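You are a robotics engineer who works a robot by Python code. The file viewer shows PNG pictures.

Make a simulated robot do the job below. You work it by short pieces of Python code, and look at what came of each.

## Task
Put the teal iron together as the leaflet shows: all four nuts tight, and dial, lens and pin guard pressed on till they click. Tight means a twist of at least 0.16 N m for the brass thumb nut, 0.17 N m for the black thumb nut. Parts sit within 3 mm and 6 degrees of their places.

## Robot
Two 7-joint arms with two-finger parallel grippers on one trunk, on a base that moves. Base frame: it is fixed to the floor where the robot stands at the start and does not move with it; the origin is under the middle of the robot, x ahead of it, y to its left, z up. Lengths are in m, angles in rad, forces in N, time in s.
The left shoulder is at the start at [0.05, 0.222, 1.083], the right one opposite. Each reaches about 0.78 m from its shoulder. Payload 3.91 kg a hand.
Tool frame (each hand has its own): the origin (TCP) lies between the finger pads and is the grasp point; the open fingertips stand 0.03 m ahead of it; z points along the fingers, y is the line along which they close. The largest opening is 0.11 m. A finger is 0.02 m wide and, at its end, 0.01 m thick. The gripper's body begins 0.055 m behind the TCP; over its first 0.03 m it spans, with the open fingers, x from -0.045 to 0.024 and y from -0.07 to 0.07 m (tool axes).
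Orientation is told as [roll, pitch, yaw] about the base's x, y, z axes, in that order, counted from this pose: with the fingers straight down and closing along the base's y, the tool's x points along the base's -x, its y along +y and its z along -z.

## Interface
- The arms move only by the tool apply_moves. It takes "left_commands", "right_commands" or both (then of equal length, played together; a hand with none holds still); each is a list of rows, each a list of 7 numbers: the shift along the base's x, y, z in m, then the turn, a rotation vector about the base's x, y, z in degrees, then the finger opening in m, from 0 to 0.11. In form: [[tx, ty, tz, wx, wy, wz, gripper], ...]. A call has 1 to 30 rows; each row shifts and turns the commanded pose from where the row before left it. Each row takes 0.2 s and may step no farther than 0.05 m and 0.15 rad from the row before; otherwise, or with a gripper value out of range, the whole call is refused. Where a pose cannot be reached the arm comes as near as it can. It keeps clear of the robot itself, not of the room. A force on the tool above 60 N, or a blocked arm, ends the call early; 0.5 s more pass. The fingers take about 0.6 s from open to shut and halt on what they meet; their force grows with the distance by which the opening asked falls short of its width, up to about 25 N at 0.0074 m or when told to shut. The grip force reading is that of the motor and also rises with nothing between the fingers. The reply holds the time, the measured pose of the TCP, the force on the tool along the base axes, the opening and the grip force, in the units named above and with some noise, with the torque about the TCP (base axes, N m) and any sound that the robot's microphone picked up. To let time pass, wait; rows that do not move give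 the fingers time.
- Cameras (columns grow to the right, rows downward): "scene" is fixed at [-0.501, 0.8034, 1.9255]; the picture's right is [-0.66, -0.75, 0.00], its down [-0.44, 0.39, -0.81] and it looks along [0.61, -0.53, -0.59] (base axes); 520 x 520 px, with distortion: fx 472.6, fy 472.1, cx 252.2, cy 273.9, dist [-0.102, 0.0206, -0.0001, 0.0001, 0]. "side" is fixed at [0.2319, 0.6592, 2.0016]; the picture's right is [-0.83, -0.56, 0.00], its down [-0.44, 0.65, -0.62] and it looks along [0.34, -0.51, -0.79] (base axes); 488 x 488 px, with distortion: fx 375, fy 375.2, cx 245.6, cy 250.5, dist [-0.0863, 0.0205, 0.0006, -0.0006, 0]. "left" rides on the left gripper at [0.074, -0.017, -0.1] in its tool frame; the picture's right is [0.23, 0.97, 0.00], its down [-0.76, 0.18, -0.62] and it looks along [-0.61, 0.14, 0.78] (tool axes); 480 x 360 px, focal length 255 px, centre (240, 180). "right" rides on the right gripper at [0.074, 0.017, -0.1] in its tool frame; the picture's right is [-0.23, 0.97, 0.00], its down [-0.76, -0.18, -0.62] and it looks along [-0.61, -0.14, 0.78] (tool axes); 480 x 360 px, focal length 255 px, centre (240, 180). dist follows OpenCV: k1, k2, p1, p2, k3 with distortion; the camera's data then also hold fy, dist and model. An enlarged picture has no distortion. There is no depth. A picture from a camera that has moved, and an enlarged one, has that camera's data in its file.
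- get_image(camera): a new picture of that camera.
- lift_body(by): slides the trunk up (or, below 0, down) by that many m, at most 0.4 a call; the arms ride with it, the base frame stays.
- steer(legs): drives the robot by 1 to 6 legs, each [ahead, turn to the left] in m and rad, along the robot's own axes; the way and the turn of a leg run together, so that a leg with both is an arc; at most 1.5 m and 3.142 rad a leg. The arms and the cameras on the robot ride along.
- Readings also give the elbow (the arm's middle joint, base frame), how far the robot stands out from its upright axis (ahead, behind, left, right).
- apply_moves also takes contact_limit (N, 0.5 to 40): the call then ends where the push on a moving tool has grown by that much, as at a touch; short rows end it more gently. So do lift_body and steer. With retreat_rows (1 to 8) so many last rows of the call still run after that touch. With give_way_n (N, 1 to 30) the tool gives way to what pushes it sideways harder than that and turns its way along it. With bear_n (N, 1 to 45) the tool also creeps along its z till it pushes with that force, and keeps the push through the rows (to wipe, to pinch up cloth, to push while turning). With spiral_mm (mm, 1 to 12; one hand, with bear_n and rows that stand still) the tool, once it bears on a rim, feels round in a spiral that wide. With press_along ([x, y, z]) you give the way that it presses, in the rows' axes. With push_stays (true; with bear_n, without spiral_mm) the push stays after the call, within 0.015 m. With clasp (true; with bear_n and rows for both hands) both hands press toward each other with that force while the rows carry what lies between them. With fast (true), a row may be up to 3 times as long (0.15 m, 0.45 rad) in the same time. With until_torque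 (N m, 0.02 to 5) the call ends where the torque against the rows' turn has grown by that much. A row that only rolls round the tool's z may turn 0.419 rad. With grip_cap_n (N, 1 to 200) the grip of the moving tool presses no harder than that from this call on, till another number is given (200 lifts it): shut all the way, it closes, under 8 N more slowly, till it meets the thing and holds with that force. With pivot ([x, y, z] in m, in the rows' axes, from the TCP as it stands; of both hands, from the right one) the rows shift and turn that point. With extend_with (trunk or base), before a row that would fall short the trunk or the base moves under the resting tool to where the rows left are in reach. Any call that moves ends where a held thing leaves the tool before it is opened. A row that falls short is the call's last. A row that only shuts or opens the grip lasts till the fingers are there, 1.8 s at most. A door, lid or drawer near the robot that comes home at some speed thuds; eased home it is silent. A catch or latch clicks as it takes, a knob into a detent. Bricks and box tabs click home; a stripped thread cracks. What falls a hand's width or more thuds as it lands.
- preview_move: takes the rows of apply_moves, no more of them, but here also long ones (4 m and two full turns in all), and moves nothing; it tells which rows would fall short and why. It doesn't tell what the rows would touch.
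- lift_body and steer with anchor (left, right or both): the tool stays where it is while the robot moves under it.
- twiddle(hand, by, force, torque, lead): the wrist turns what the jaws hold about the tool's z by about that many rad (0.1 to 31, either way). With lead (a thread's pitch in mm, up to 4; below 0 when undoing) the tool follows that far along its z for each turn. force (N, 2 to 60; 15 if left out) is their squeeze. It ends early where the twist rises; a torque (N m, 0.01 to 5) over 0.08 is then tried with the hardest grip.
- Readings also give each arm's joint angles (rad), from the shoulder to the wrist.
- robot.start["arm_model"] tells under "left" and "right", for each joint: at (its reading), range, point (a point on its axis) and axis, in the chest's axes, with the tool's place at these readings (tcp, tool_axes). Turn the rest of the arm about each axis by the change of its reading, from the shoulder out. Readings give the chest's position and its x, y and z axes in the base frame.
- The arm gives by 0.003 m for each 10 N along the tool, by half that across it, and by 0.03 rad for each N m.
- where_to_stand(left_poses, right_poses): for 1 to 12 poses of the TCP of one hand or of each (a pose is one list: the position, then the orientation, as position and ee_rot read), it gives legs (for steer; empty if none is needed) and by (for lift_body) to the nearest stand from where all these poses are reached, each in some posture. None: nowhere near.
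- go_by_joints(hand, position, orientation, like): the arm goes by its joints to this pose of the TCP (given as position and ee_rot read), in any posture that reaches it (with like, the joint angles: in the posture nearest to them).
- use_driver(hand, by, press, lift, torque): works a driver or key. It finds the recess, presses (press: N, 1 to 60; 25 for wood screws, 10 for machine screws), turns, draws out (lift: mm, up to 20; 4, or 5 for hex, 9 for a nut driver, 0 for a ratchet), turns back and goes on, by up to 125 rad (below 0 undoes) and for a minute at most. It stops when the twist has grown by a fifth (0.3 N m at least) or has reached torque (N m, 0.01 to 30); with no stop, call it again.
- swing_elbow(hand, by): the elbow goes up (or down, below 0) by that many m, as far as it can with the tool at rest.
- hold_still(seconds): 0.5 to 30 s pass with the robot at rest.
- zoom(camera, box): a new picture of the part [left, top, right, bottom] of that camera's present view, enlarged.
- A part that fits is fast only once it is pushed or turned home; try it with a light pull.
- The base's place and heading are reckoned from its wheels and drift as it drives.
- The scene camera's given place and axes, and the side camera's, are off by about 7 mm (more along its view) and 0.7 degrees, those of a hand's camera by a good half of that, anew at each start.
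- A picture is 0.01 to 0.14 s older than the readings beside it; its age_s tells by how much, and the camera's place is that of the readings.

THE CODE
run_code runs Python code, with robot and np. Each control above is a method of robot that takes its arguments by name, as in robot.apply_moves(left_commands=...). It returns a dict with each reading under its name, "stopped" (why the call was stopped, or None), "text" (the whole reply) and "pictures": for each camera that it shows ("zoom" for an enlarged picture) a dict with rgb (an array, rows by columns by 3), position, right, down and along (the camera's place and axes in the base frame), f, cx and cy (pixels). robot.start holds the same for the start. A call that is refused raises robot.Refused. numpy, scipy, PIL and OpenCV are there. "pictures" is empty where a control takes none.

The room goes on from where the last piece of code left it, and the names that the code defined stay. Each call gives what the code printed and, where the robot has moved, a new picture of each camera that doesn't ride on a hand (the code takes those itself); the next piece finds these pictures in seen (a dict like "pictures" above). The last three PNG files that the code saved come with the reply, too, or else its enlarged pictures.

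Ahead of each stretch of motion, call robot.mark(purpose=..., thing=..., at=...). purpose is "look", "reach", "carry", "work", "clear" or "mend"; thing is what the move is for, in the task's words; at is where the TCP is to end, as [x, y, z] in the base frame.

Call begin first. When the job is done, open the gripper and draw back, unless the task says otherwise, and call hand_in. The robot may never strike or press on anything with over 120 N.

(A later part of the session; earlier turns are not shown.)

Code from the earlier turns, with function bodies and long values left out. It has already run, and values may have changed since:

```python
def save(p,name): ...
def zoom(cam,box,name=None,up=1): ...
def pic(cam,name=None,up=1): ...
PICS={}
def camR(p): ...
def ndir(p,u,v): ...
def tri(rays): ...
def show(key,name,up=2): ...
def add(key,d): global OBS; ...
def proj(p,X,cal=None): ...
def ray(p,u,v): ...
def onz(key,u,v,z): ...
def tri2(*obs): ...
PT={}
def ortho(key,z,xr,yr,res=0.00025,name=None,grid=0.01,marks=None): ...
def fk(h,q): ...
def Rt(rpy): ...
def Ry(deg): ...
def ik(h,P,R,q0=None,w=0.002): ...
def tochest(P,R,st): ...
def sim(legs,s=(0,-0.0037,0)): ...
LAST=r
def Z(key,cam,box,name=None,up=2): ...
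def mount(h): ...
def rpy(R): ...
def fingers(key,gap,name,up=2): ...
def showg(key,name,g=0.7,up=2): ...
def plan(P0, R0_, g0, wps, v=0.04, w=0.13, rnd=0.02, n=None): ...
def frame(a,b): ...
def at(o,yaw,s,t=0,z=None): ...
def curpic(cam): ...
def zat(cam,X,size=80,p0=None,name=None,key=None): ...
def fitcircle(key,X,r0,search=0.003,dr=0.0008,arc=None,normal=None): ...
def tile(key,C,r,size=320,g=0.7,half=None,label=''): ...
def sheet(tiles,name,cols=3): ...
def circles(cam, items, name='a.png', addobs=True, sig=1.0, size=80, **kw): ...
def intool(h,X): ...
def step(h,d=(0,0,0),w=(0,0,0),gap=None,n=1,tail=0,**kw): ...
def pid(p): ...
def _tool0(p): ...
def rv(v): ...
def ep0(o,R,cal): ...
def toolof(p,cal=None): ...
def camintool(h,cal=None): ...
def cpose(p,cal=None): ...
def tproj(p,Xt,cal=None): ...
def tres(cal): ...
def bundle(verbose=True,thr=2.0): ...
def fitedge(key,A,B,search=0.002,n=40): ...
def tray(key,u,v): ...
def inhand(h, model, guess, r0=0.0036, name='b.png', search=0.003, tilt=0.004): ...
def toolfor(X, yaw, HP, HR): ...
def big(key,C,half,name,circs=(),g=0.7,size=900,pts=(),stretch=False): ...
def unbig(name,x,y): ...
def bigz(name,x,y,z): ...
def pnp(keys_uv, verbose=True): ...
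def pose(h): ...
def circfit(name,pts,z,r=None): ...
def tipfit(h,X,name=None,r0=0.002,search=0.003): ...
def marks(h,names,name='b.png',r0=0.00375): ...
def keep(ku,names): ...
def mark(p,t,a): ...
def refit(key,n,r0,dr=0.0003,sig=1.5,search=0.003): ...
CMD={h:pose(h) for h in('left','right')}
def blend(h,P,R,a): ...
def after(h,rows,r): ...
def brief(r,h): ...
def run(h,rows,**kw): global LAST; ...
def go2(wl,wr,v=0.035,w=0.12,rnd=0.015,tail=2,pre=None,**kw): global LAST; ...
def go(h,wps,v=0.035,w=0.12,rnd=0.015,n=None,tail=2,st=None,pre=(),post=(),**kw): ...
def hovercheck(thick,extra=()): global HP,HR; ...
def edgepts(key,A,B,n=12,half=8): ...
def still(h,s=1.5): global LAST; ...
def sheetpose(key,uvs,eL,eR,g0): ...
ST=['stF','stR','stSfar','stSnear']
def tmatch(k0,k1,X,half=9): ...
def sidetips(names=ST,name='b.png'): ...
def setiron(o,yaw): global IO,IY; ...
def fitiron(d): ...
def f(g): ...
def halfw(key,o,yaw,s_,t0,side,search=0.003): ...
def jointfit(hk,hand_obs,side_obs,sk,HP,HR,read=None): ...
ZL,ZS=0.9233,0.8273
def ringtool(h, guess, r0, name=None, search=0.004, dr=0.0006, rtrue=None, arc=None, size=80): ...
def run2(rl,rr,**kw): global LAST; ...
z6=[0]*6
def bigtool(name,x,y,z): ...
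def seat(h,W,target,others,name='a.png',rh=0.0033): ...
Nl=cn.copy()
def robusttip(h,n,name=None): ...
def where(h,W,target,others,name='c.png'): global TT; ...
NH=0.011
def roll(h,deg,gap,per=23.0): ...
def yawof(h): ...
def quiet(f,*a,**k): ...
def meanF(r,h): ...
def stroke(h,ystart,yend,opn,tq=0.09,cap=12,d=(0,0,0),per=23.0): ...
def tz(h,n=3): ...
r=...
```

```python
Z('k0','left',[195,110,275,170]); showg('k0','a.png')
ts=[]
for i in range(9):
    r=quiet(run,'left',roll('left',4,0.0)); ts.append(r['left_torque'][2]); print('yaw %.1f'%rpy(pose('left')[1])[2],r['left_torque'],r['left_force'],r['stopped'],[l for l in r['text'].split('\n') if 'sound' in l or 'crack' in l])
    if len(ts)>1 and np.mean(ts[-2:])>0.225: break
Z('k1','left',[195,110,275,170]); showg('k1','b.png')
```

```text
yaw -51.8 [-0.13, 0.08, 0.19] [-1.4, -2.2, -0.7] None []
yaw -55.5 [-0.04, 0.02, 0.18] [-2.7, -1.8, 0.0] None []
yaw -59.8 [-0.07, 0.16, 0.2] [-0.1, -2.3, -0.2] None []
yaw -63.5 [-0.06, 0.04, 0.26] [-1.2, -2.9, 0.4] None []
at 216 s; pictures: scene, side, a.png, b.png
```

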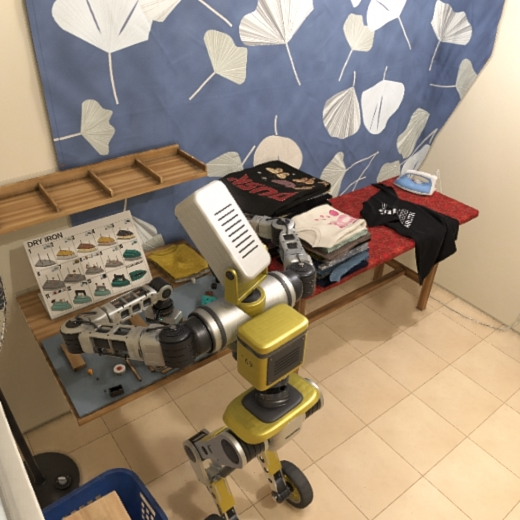

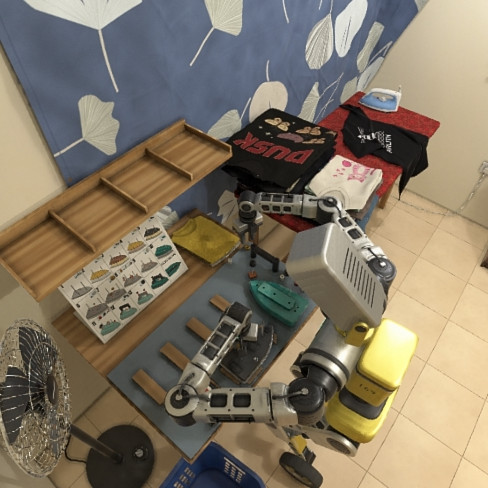

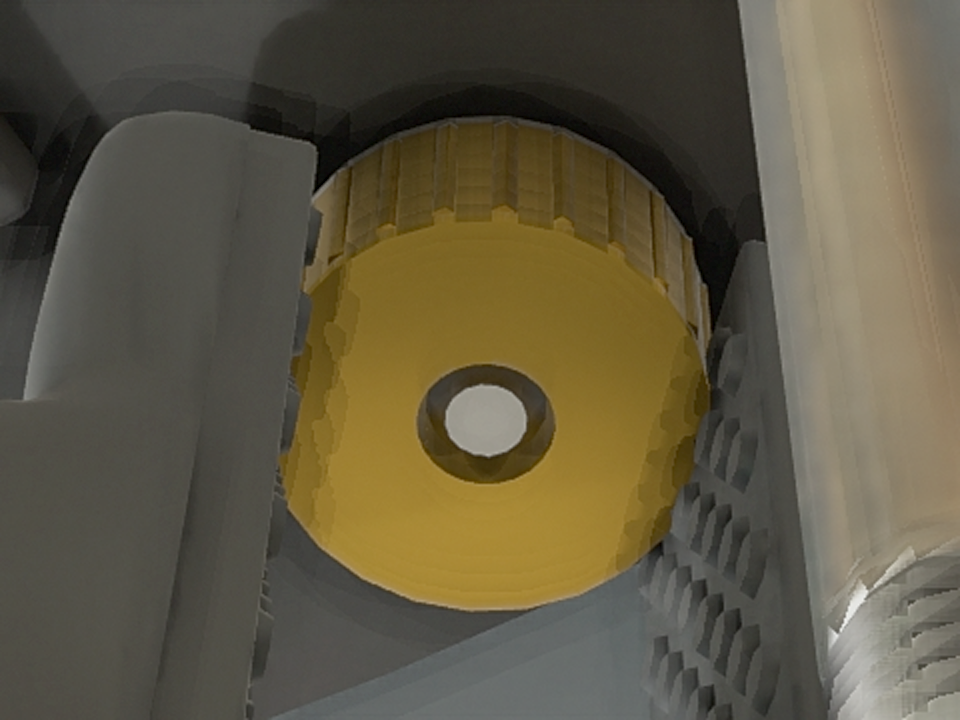

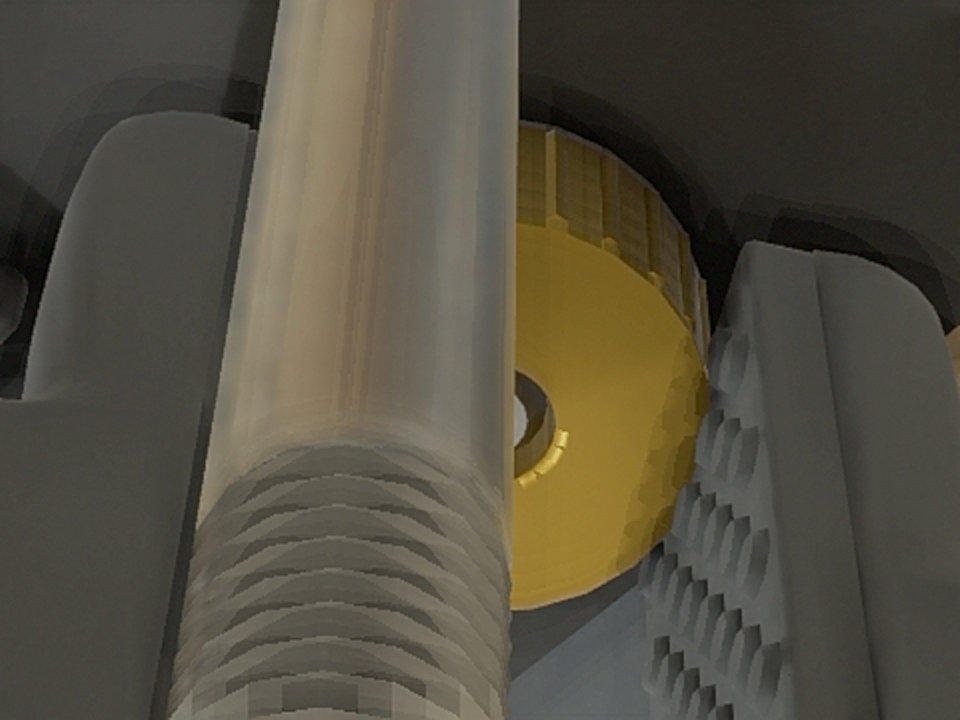

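```python
Z('s4','side',[160,385,235,460]); showg('s4','c.png')
print('lamp',tri2(('sc1',452,474),('l3',521,597),('L1b',529,62),('sd3',515,757),('L21',704,397)))
P,R=CMD['left']; mark('clear','first brass thumb nut',P+[0,0,0.11])
r=run('left',[z6+[0.031]])
LAMP=np.array([0.5985,0.4947,0.811]); Rl=Ry(-6); Gl=np.array([LAMP[0],LAMP[1],0.866])-Rl@[0.005,0,0]
Pr,Rr=pose('right'); d=Rr@[-0.0022,-0.0023,0]
Pc,Rc=CMD['right']; Gr=Pc+d*0.8+[0,0,-0.0425]
mark('reach','second brass thumb nut',Gr)
P,R=CMD['left']
r=go2([(P+[0,0,0.11],R,0.028),([0.565,0.36,0.965],Ry(-35)),(Gl+[0,-0.015,0.06],Rl),(Gl,Rl)],[(Gr+[0,0,0.03],Rc),(Gr,)],v=0.03,tail=2,rnd=0.01)
cn2,k2,C2=ringtool('right',(0,0,0.0228),0.011,'b.png',rtrue=0.011)
Z('L27','left',[120,60,360,240]); showg('L27','a.png')
```

```text
lamp (array([0.6003, 0.493 , 0.8079]), [0.000777167018392363, 0.000719318491359226, 0.00043257266727345344, 0.00033828531468073586, 0.0006371721105580823])
left t 216.7 P [0.5401 0.2368 0.8521] rpy [  0.1    0.27 -64.01] read [0.5401, 0.238, 0.8525] F [-0.3, -0.3, -0.6] T [-0.02, 0.02, -0.01] gap 0.0305 0.1 stopped: None
   true-cmd mm [-0.3  0.6 -0.6] [ 0.08  0.04 -0.26]
left t 220.6 P [0.6045 0.4942 0.8669] rpy [ 0.2  -0.06 -6.35] read [0.6028, 0.4948, 0.8672] F [-0.4, 0.2, 0.4] T [0.01, 0.01, 0.02] gap 0.029 0.0 stopped: None
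   true-cmd mm [1.  0.1 0.9] [ 0.19 -0.08 -0.35]
right t 220.6 P [ 0.7631 -0.148   0.8268] rpy [ -0.16  -0.23 157.02] read [0.7643, -0.1503, 0.8262] F [0.2, 0.9, 0.0] T [0.01, -0.02, 0.02] gap 0.0333 0.1 stopped: None
   true-cmd mm [-0.1 -0.   1.4] [ 0.21  0.11 -0.03]
right by size [-1.01 -1.3  23.62]
right tool [-0.53 -1.21 22.81] dia 21.86 score 8.1
at 221 s; pictures: scene, side, c.png, b.png, a.png
```

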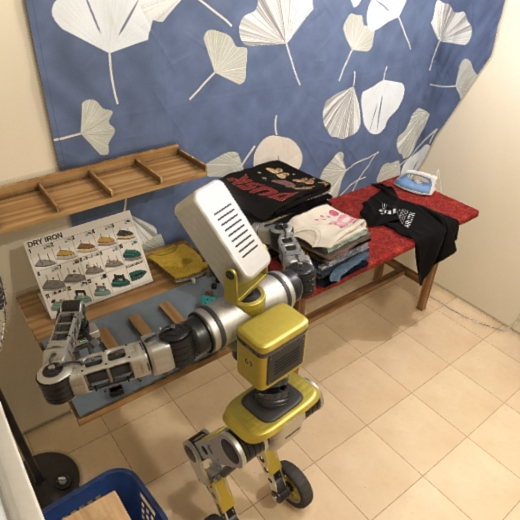

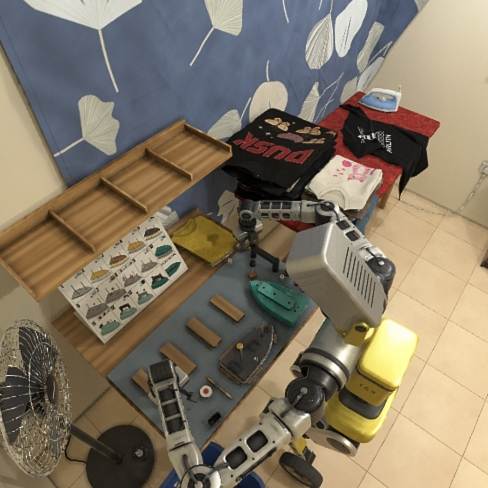

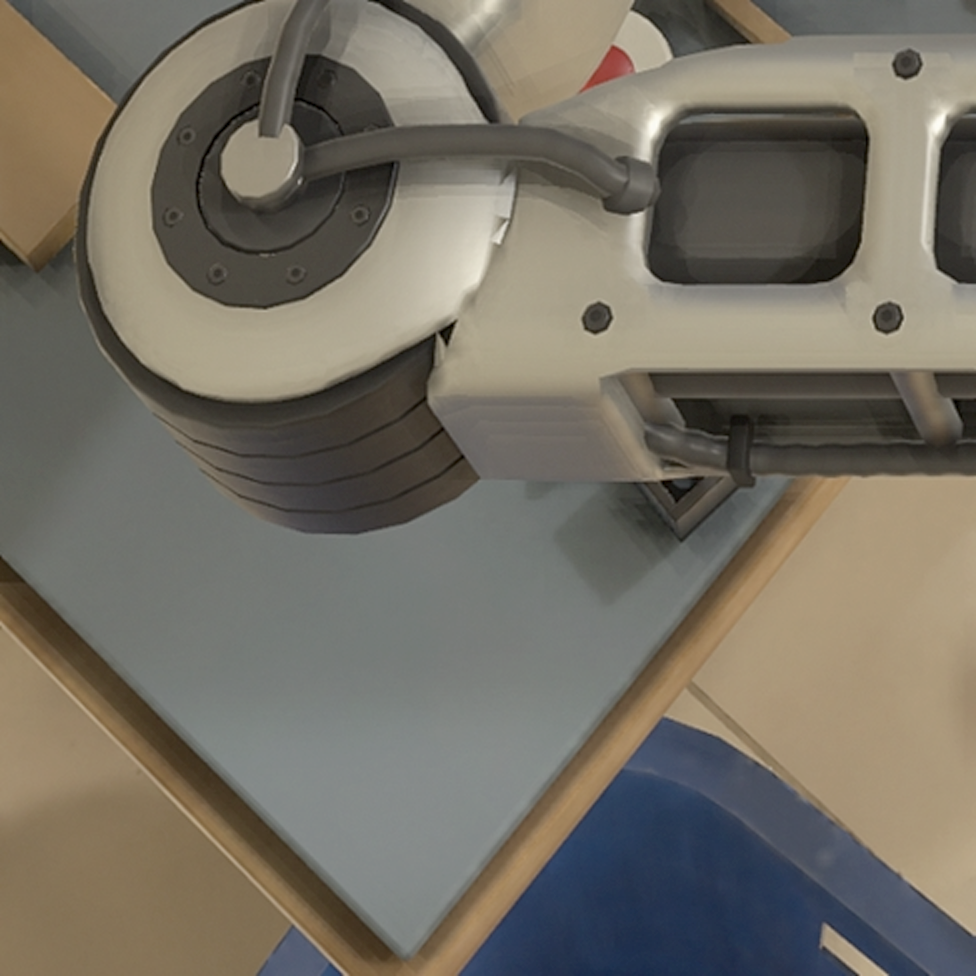

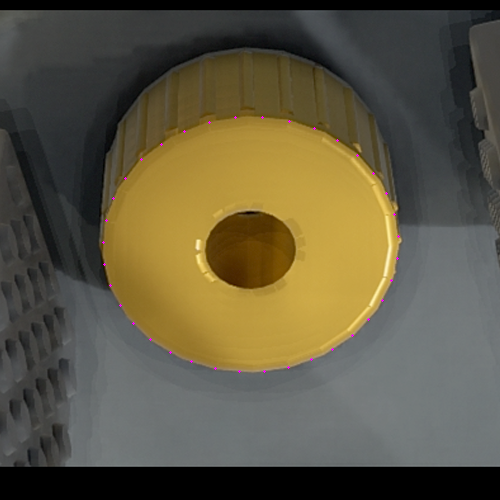

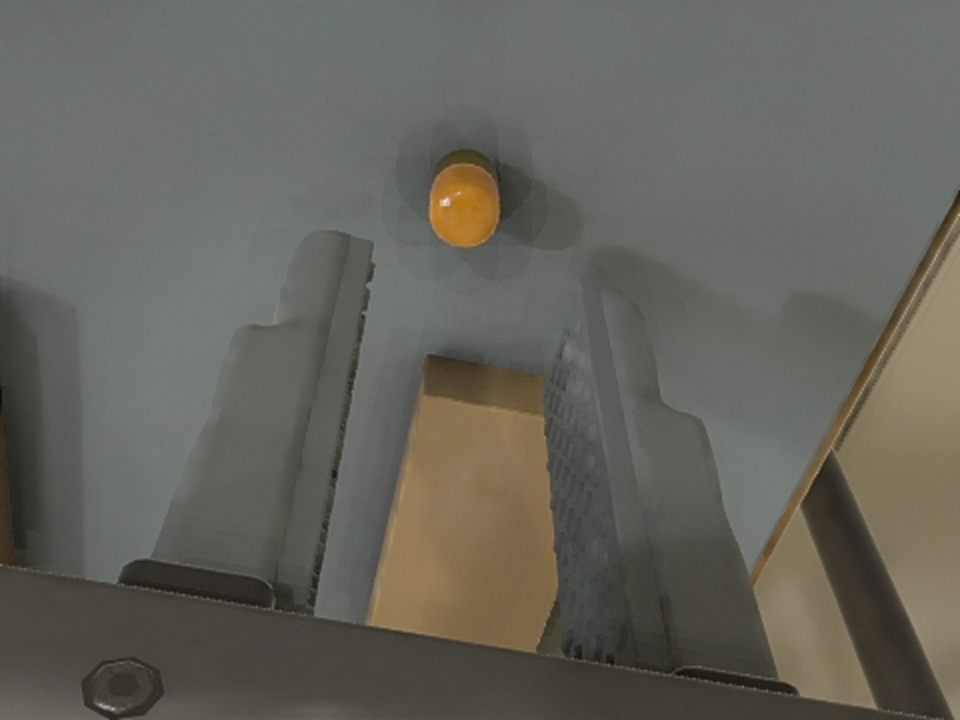

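```python
key,out=sidetips(['stF','stR','stSnear'],'c.png'); SIDEIRON=key
ref={n:fitcircle('sdi',PT[n+'_0'],0.0021,search=0.002,dr=0.0001)[0]-PT[n+'_0'] for n in ST}; print({n:np.round(v*1000,2) for n,v in ref.items()})
fitiron({n:out[n]-ref[n] for n in out})
d=CMD['right'][1]@[-0.0008,-0.0012,0]
r=run('right',[[d[0],d[1],-0.0005,0,0,0,0.0333],z6+[0.0333],z6+[0.0],z6+[0.0]],grip_cap_n=200)
cn,kn,Cn=ringtool('right',(0,0,0.0227),0.0034,None,search=0.002,dr=0.0003); Nr=cn.copy()
RB=np.array([-0.0022,0,0.0005])  # the right arm reads this much off at the iron
Rt_=Ry(200); T=PT['stSnear']+[0,0,NH+0.006]-Rt_@Nr+RB; print(T)
Pr,Rr=CMD['right']; mark('carry','second brass thumb nut',[T[0],T[1],0.854])
wr=[(Pr+[0,0,0.085],Rr),(Pr+[-0.03,0.04,0.135],Rr),([0.60,0.06,0.978],Ry(180)),([T[0]+0.004,T[1]-0.012,0.975],Rt_),([T[0],T[1],0.95],Rt_),(T+[0,0,0.012],Rt_)]
r=go('right',wr,tail=1,v=0.03,rnd=0.01)
r=go('right',[(T,Rt_)],v=0.005,tail=2)
cn,kn,Cn=ringtool('right',Nr,0.0034,None,search=0.0015,dr=0.0003); Nr=cn.copy()
Z('R7','right',[0,0,480,360]); showg('R7','a.png')
P,R,e=where('right',Nr+[0,0,NH],'stSnear',['stSfar','stR'],'b.png')
```

```text
stF [-0.43 -0.22  0.  ] 10.2
stR [-0.39 -0.07  0.  ] 10.4
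stSnear [-0.41  0.33  0.  ] 8.4
{'stF': array([-0.09, -0.07,  0.  ]), 'stR': array([-0.03, -0.03,  0.  ]), 'stSfar': array([0.04, 0.21, 0.  ]), 'stSnear': array([-0.15,  0.17,  0.  ])}
iron [  0.51     0.2706 -95.5453] res [-0.03  0.14  0.07  0.02 -0.05 -0.15]
right t 221.8 P [ 0.7621 -0.1488  0.8257] rpy [ -0.15  -0.19 157.21] read [0.7642, -0.1501, 0.8257] F [-0.2, -0.1, -0.5] T [-0.01, -0.01, -0.02] gap 0.0209 25.1 stopped: None
   true-cmd mm [-0.8 -2.3  0.4] [0.13 0.05 0.17]
right tool [ 0.12 -0.03 22.7 ] dia 6.71 score 11.1
[0.4719 0.2428 0.8675]
right t 227.3 P [0.4739 0.2426 0.8787] rpy [   0.04   -0.07 -159.84] read [0.4754, 0.2427, 0.8781] F [0.6, 0.2, -0.3] T [-0.01, -0.03, -0.02] gap 0.0209 25.0 stopped: None
   true-cmd mm [ 2.1 -0.2 -0.8] [-0.06  0.05  0.16]
right t 228.6 P [0.4723 0.2425 0.8665] rpy [  -0.04   -0.16 -159.83] read [0.4736, 0.2433, 0.8673] F [-0.6, -0.6, -0.4] T [-0.02, -0.01, 0.01] gap 0.0209 25.1 stopped: None
   true-cmd mm [ 0.5 -0.3 -1. ] [-0.02  0.17  0.17]
right tool [ 0.11 -0.07 22.7 ] dia 6.77 score 6.3
pose offset [ 1.48 -0.21  0.83 -0.57 -1.22 -0.08] res [ 0.4 -0.5 -0.1  0.1]
held - stud mm [-0.34 -0.53  6.35] [   0.02   -0.11 -159.84]
at 229 s; pictures: scene, side, c.png, a.png, b.png
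```

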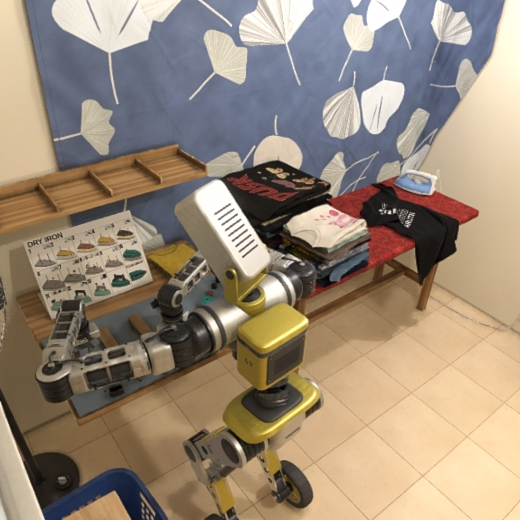

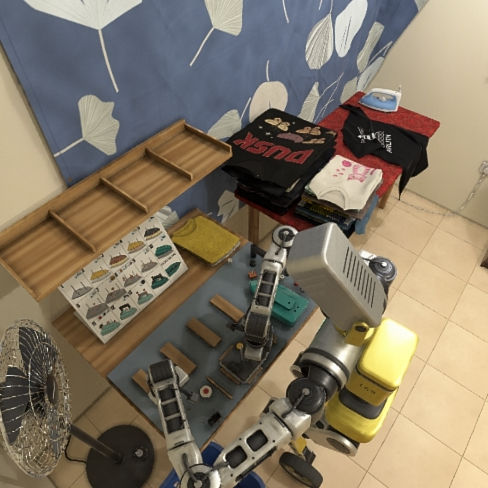

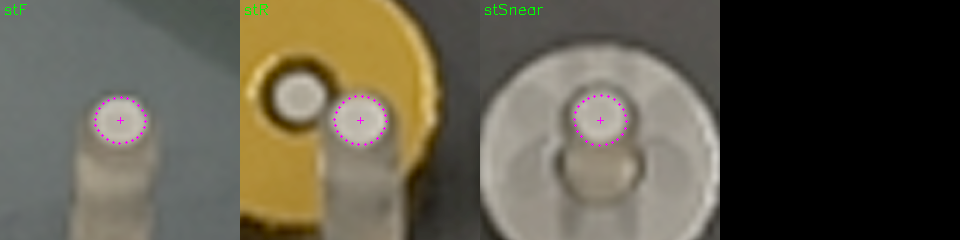

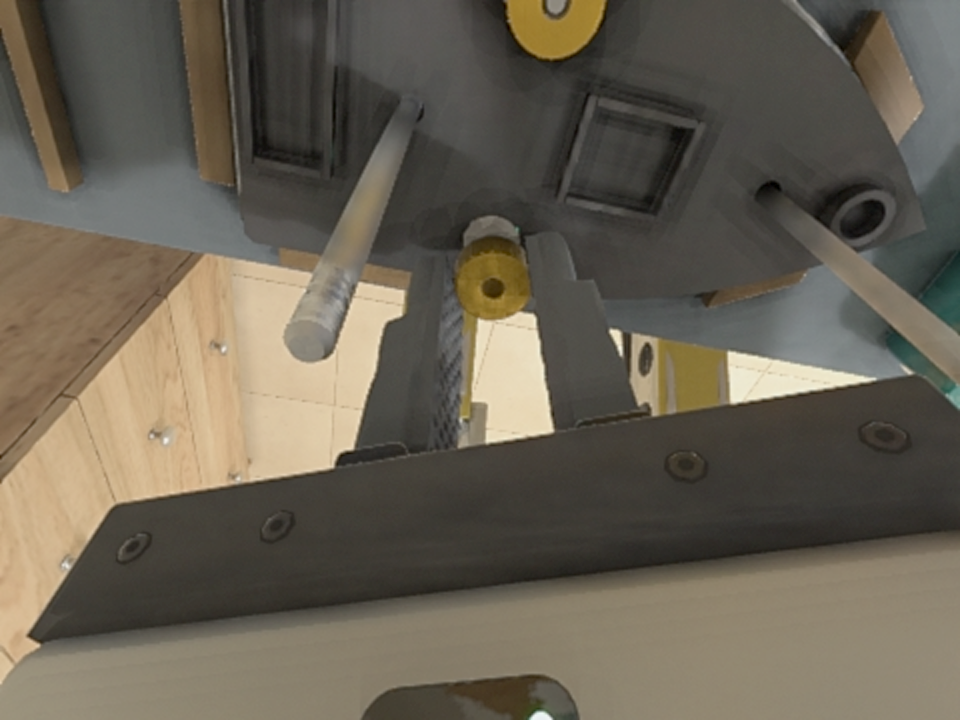

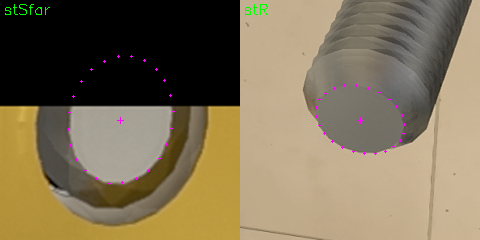

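```python
r=run('right',[[0.0003,0.0006,-0.001,0,0,0,0.0]]+[[0,0,-0.002,0,0,0,0.0]]*8,contact_limit=6)
cn,kn,Cn=ringtool('right',Nr,0.0034,'a.png',search=0.002,dr=0.0003)
print('nut bottom below tip',(pose('right')[0][2]-0.0227-NH-ZS)*1000)
```

```text
right t 231.0 P [0.4721 0.243  0.8553] rpy [  -0.04   -0.07 -159.87] read [0.4732, 0.2438, 0.8539] F [-0.4, 0.1, -0.5] T [0.02, -0.03, -0.02] gap 0.0209 24.7 stopped: stopped in row 9 (right hand): the force on the tool changed by as much as was asked; the commanded pose now lies on the row's line, as far along as the tool got
right tool [ 0.25 -0.06 22.7 ] dia 6.75 score 6.7
nut bottom below tip -5.696823974965848
at 231 s; pictures: scene, side, a.png
```

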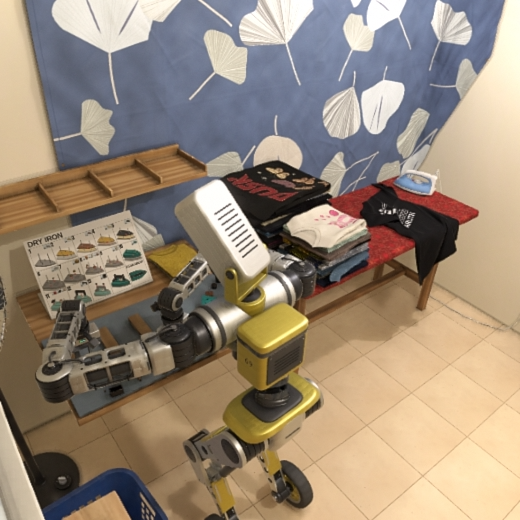

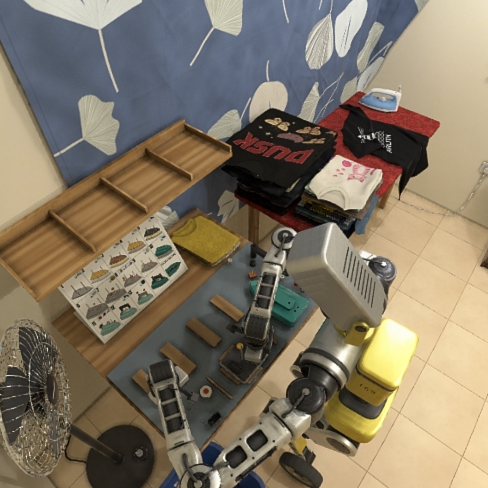

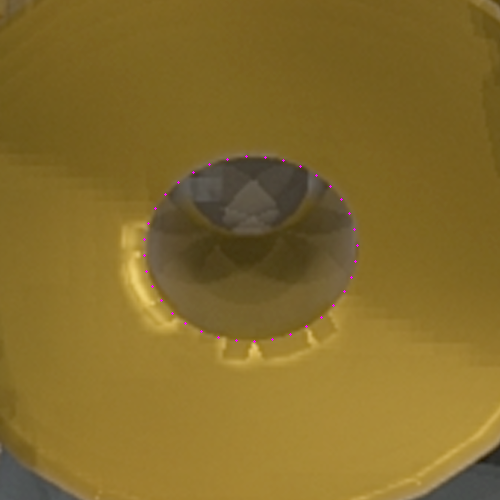

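```python
mark('work','second brass thumb nut',[0.474,0.243,0.852])
print(robot.preview_move(right_commands=[[float(x) for x in q] for q in roll('right',-63,0.0)])['text'])
r=run('right',[[0,0,-0.0006,0,0,0,0.0]]+roll('right',28,0.0,14),until_torque=0.1,grip_cap_n=12)
stop=None
for i in range(6):
    stop=stroke('right',-97,-188,0.029,d=(0,0,-0.0012) if i==1 else (0,0,0))
    if stop: break
cn,kn,Cn=ringtool('right',Nr,0.0034,'a.png',search=0.002,dr=0.0003)
```

```text
every row is in reach
right t 232.0 P [0.4725 0.244  0.8542] rpy [ -0.28  -0.23 172.  ] read [0.4732, 0.2436, 0.8538] F [-2.0, 2.6, 1.6] T [-0.01, 0.02, 0.0] gap 0.021 13.0 stopped: None
   true-cmd mm [ 0.4  0.9 -0.5] [ 0.29  0.11 -0.12]
right t 236.1 yaw 171.6 P [0.4714 0.242  0.8541] F0 [0.5, -0.8, 0.2] F [-1.8, 2.6, 1.6] T [0.04, 0.01, 0.03] gap 0.0207   []
right t 239.7 yaw 172.0 P [0.4711 0.2435 0.8518] F0 [0.6, -0.2, 1.0] F [-2.4, 0.9, -0.3] T [0.02, 0.08, -0.01] gap 0.0212   []
right t 243.5 yaw 171.7 P [0.4712 0.2438 0.8528] F0 [0.0, -0.6, 2.0] F [-0.4, 3.2, 0.6] T [0.11, 0.0, 0.02] gap 0.0212   []
right t 247.9 yaw 172.0 P [0.4718 0.2432 0.8543] F0 [2.1, 2.6, 0.6] F [0.4, 1.0, -3.4] T [0.03, 0.03, -0.01] gap 0.0212   []
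right t 252.4 yaw 171.6 P [0.4708 0.2433 0.8529] F0 [-0.2, 0.0, 4.2] F [3.2, 1.0, 3.9] T [0.04, -0.03, 0.05] gap 0.0213   []
right t 256.7 yaw 171.7 P [0.4728 0.2422 0.8541] F0 [-0.4, -0.4, 0.0] F [2.4, 1.6, 0.3] T [0.02, -0.03, -0.02] gap 0.0198   []
right tool [-1.16 -0.05 22.7 ] dia 6.70 score 5.1
at 257 s; pictures: scene, side, a.png
```

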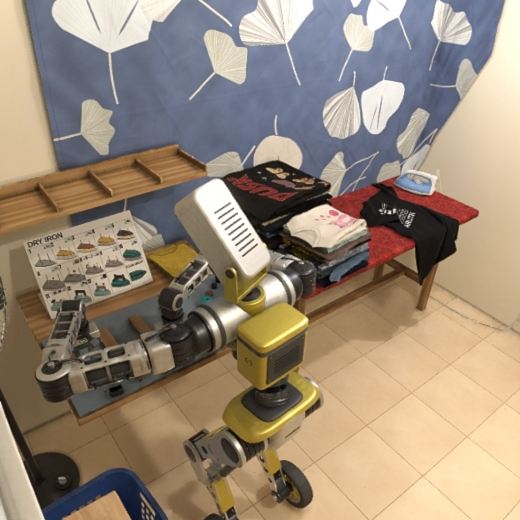

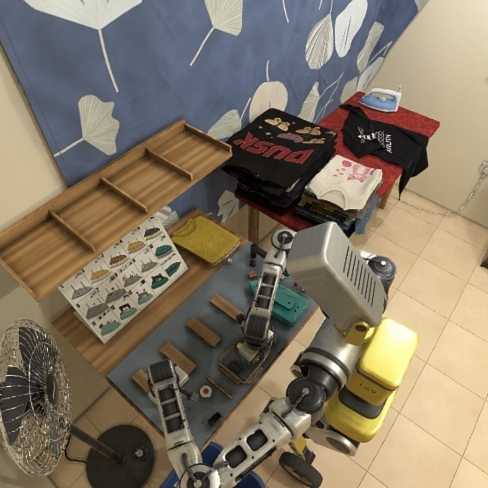

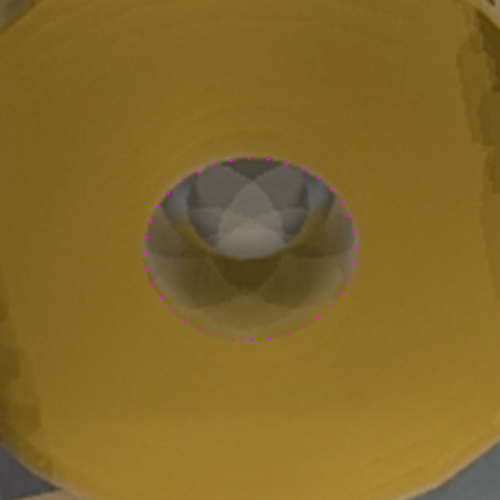

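```python
for i in range(11):
    stop=stroke('right',-97,-188,0.029,d=(0,0.0002,0) if i==0 else (0,0,0),per=23 if i<9 else 11.5)
    if stop: break
cn,kn,Cn=ringtool('right',Nr+[0,0,0.002],0.0034,'a.png',search=0.002,dr=0.0003)
```

```text
right t 260.8 yaw 172.2 P [0.4715 0.2436 0.8535] F0 [-0.4, 0.7, -0.1] F [-1.8, 1.7, 0.7] T [0.03, 0.03, 0.01] gap 0.0198   []
right t 264.8 yaw 171.8 P [0.4699 0.2428 0.8537] F0 [1.9, -2.0, -1.0] F [-1.9, 2.2, 0.4] T [0.02, 0.08, 0.02] gap 0.0201   []
right t 268.7 yaw 172.1 P [0.4709 0.243  0.8535] F0 [-0.1, 0.6, -0.3] F [-2.5, 2.0, 0.1] T [0.08, 0.07, 0.04] gap 0.0201   []
right t 272.9 yaw 171.7 P [0.4709 0.2427 0.8536] F0 [-2.8, 1.7, -0.2] F [-1.5, 1.6, 0.3] T [0.02, 0.01, 0.05] gap 0.0201   []
right t 276.8 yaw 172.0 P [0.4713 0.2427 0.8536] F0 [1.4, 0.2, 1.1] F [2.0, 1.4, 1.3] T [0.0, -0.02, 0.01] gap 0.0201   []
right t 280.4 yaw 172.3 P [0.4708 0.243  0.8531] F0 [-0.7, 0.7, 0.0] F [-0.9, 0.5, 2.1] T [0.03, 0.01, -0.02] gap 0.0202   []
right t 284.0 yaw 172.3 P [0.4713 0.2432 0.8505] F0 [1.0, 0.5, 1.1] F [-1.6, 1.9, 0.0] T [0.05, -0.01, 0.05] gap 0.0199   []
right t 287.8 yaw 172.1 P [0.4715 0.2434 0.8528] F0 [-1.6, -0.2, -0.2] F [-1.0, 1.1, 0.4] T [-0.01, 0.01, 0.01] gap 0.0197   []
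right t 291.6 yaw 171.7 P [0.4715 0.2444 0.8523] F0 [0.4, 0.4, 0.5] F [-1.2, 1.8, -2.6] T [0.0, 0.06, 0.04] gap 0.0197   []
right t 296.6 yaw -164.3 P [0.4713 0.2424 0.8545] F0 [-0.9, -0.7, 0.1] F [-0.8, -0.1, 0.5] T [-0.02, 0.05, -0.07] gap 0.0197  stopped in row 7 (right hand): the torque grew by the amount asked; the commanded pose is now the measured one []
right tool [ 0.09 -0.11 24.7 ] dia 6.74 score 7.5
at 297 s; pictures: scene, side, a.png
```

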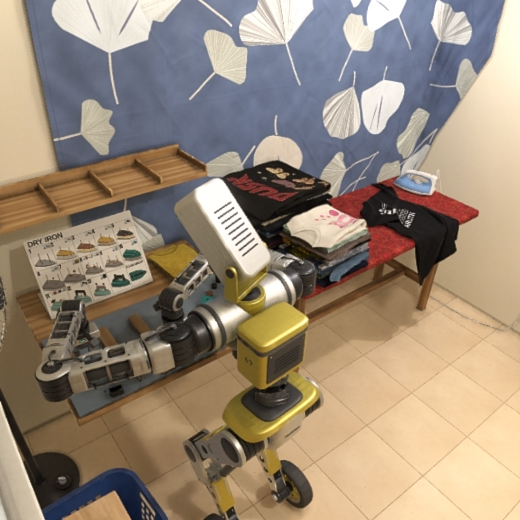

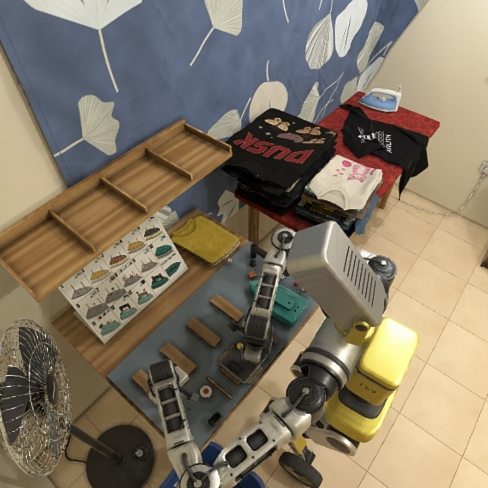

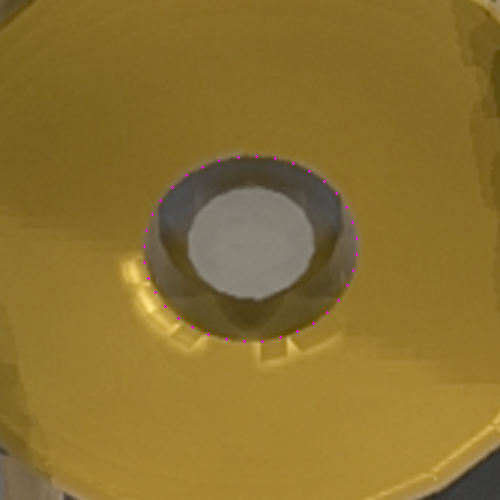

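```python
r=quiet(run,'right',[z6+[0.029]]+roll('right',-23,0.029)+[z6+[0.0]],grip_cap_n=200); print(r['right_grasp_force'],rpy(pose('right')[1]))
def tighten(h,maxdeg,goal=0.225,first=12):
    ts=[]; tot=0
    while tot<maxdeg:
        st=first if tot==0 else 4; tot+=st
        r=quiet(run,h,roll(h,st,0.0,4)); ts.append(r[h+'_torque'][2]); print(tot,'yaw %.1f'%rpy(pose(h)[1])[2],r[h+'_torque'],r[h+'_force'],r['stopped'],[l for l in r['text'].split('\n') if 'sound' in l or 'crack' in l])
        if len(ts)>2 and np.mean(ts[-2:])>goal and np.mean(ts[-3:])>goal-0.015: break
    return ts
Z('k0','right',[205,105,285,165]); showg('k0','a.png')
ts=tighten('right',44)
Z('k1','right',[205,105,285,165]); showg('k1','b.png')
```

```text
24.7 [  -0.3779    0.1142 -141.3629]
12 yaw -153.4 [-0.01, 0.07, 0.05] [-0.5, 0.3, -0.5] None []
16 yaw -157.0 [0.01, 0.02, 0.04] [-0.1, 0.8, 0.2] None []
20 yaw -161.2 [0.0, 0.01, 0.0] [0.3, 0.2, 0.1] None []
24 yaw -165.3 [0.04, -0.04, -0.08] [0.6, 0.8, 0.9] None []
28 yaw -168.8 [0.03, -0.04, 0.07] [-1.0, 2.6, 1.5] None []
32 yaw -172.8 [0.07, 0.06, 0.12] [-2.6, 1.3, 0.1] None []
36 yaw -176.8 [0.03, 0.04, 0.14] [-2.8, 0.1, 2.3] None []
40 yaw 179.1 [-0.1, 0.09, 0.16] [-2.7, 0.3, 2.4] None []
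44 yaw 175.4 [-0.01, 0.04, 0.2] [-3.1, 0.3, 0.5] None []
at 304 s; pictures: scene, side, a.png, b.png
```

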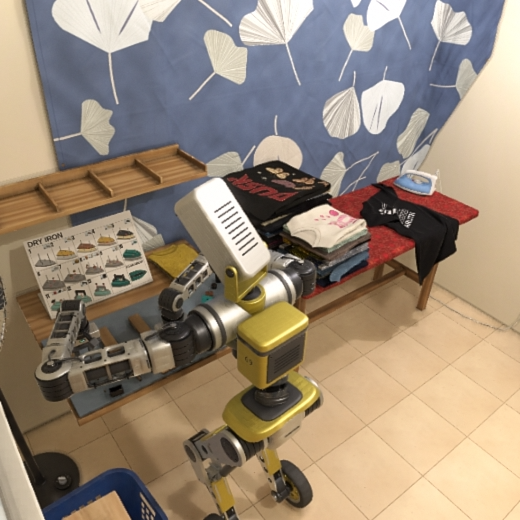

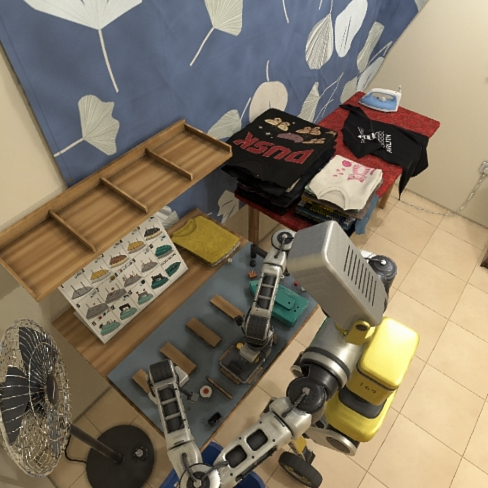

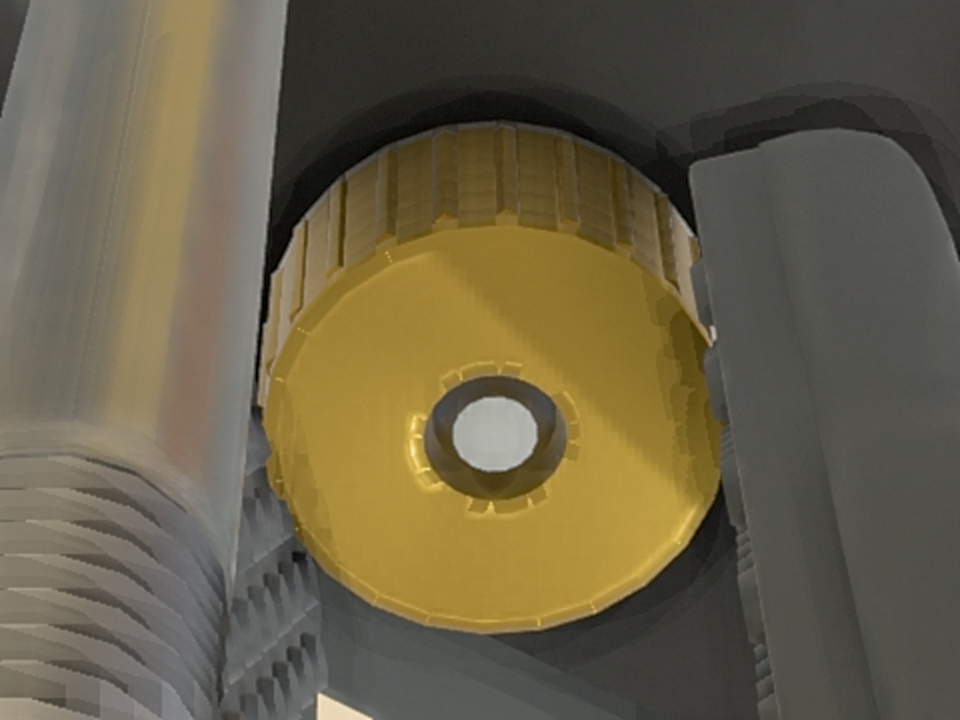

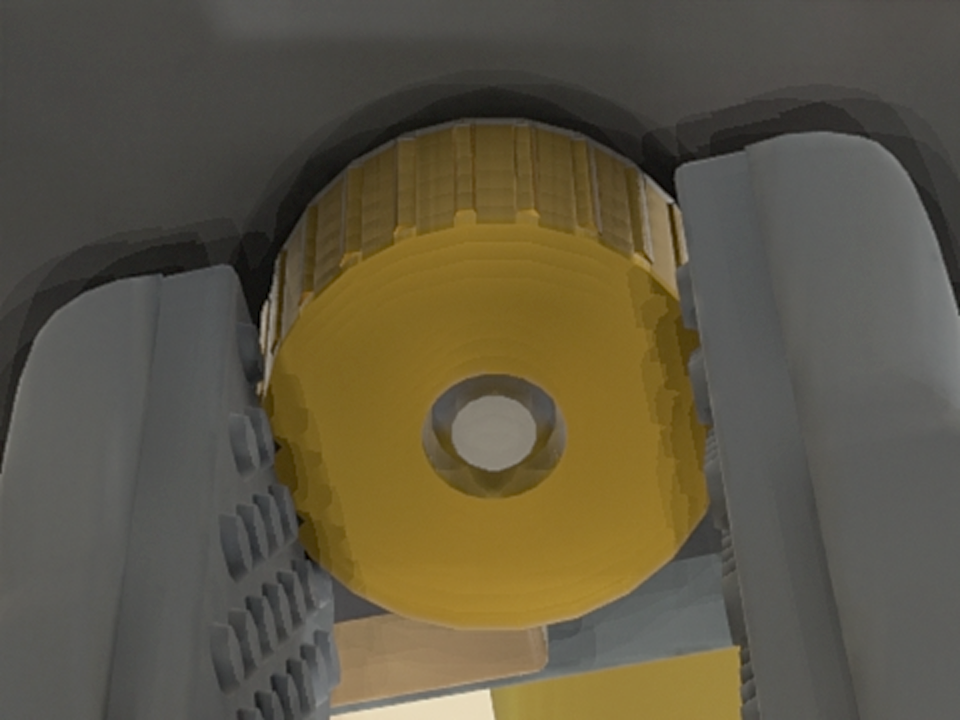

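```python
print(LAST['right_finger_gap'])
r=quiet(run,'right',[z6+[0.029]]+roll('right',-45,0.029)+[z6+[0.0]],grip_cap_n=200); print(r['right_grasp_force'],r['right_finger_gap'],rpy(pose('right')[1]))
Z('k0','right',[205,105,285,165]); showg('k0','a.png')
ts=tighten('right',32,first=4)
Z('k1','right',[205,105,285,165]); showg('k1','b.png')
```

```text
0.0199
24.8 0.02 [  -0.2119    0.1023 -140.0658]
4 yaw -143.8 [-0.02, 0.03, 0.24] [-1.5, -1.7, 0.8] None []
8 yaw -147.8 [0.02, -0.03, 0.27] [1.6, -1.6, 1.6] None []
12 yaw -151.7 [-0.07, -0.01, 0.28] [0.3, -0.2, 0.7] None []
at 307 s; pictures: scene, side, a.png, b.png
```

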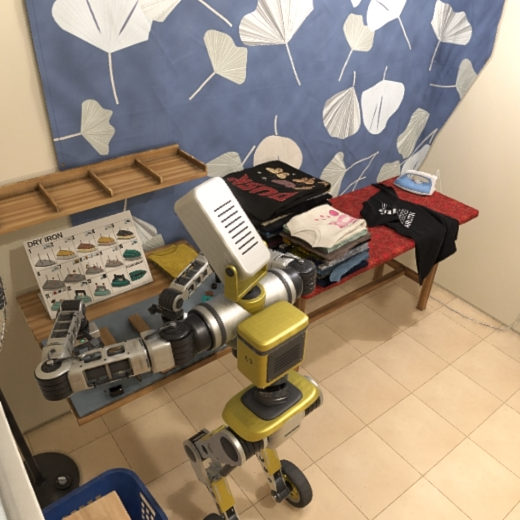

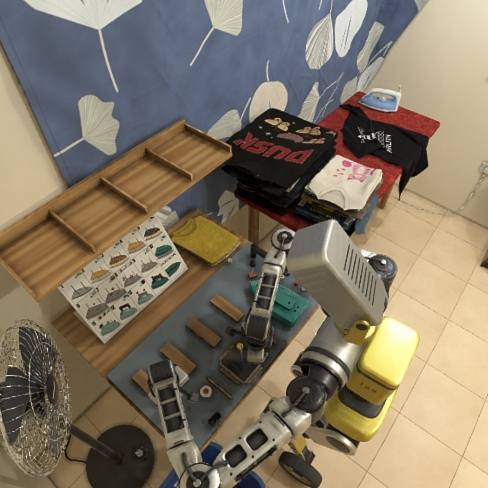

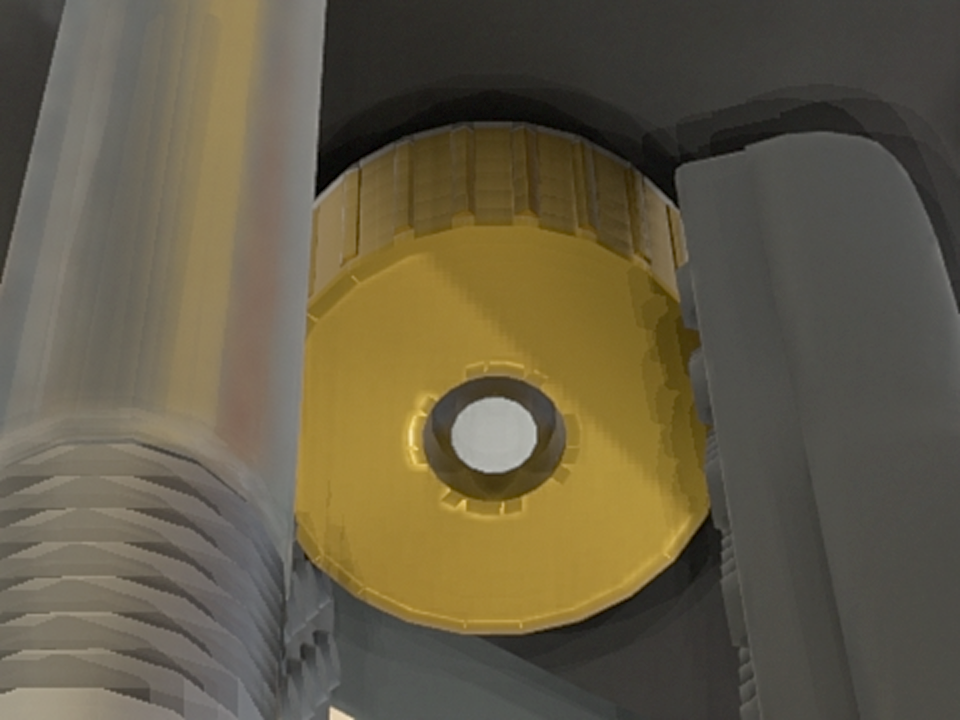

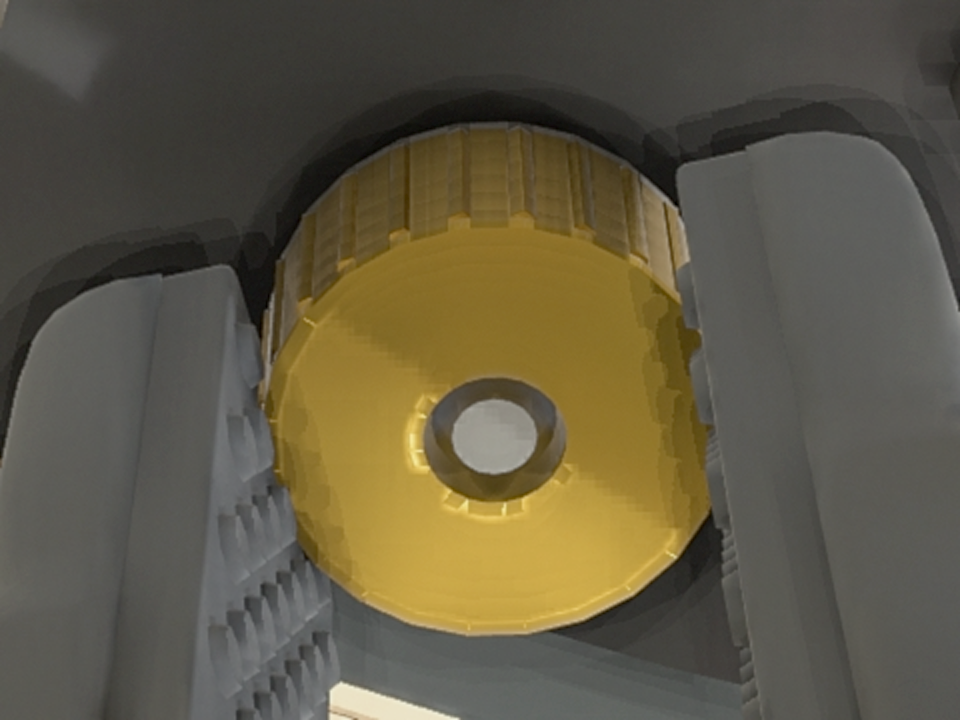

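```python
p=curpic('side'); PICS['S50']=p; showg('S50','a.png',0.8)
k=zat('side',[0.53,-0.10,0.81],100,name='b.png',key='sT'); 
k=zat('side',[0.68,-0.06,0.81],90,name='c.png',key='sTh')
print(LAST['text'])
```

```text
time_s: 306.9
left_position: [0.6044, 0.4953, 0.867]
left_ee_rot: [0.004, 0.0, -0.112]
left_force: [0.1, -0.6, 0.1]
left_torque: [-0.02, -0.01, -0.02]
left_finger_gap: 0.029
left_grasp_force: 0.1
left_joint angles: [1.435, 1.328, -1.539, 1.923, 1.501, -1.489, 0.506]
left_elbow: [0.3576, 0.6449, 1.0826]
right_position: [0.4726, 0.2428, 0.8519]
right_ee_rot: [-0.002, -0.001, -2.647]
right_force: [0.3, -0.2, 0.7]
right_torque: [-0.07, -0.01, 0.28]
right_finger_gap: 0.02
right_grasp_force: 24.9
right_joint angles: [1.525, -0.113, -1.71, 1.799, 1.496, -1.445, -1.737]
right_elbow: [0.5458, -0.0362, 1.0789]
right joints allow a turn about the tool's z of: [4.887, -1.222]
trunk travel left (down, up): [-0.336, 0.146]
robot x, y, heading: [0.209, 0.1395, -0.02]
stands out: [0.436, 0.293, 0.568, 0.293]
chest position: [0.2067, 0.1411, 1.0942]
chest axes: [[0.9998, -0.0212, 0.0], [0.0212, 0.9998, -0.0001], [0.0, 0.0001, 1.0]]
at 307 s; pictures: a.png, b.png, c.png
```

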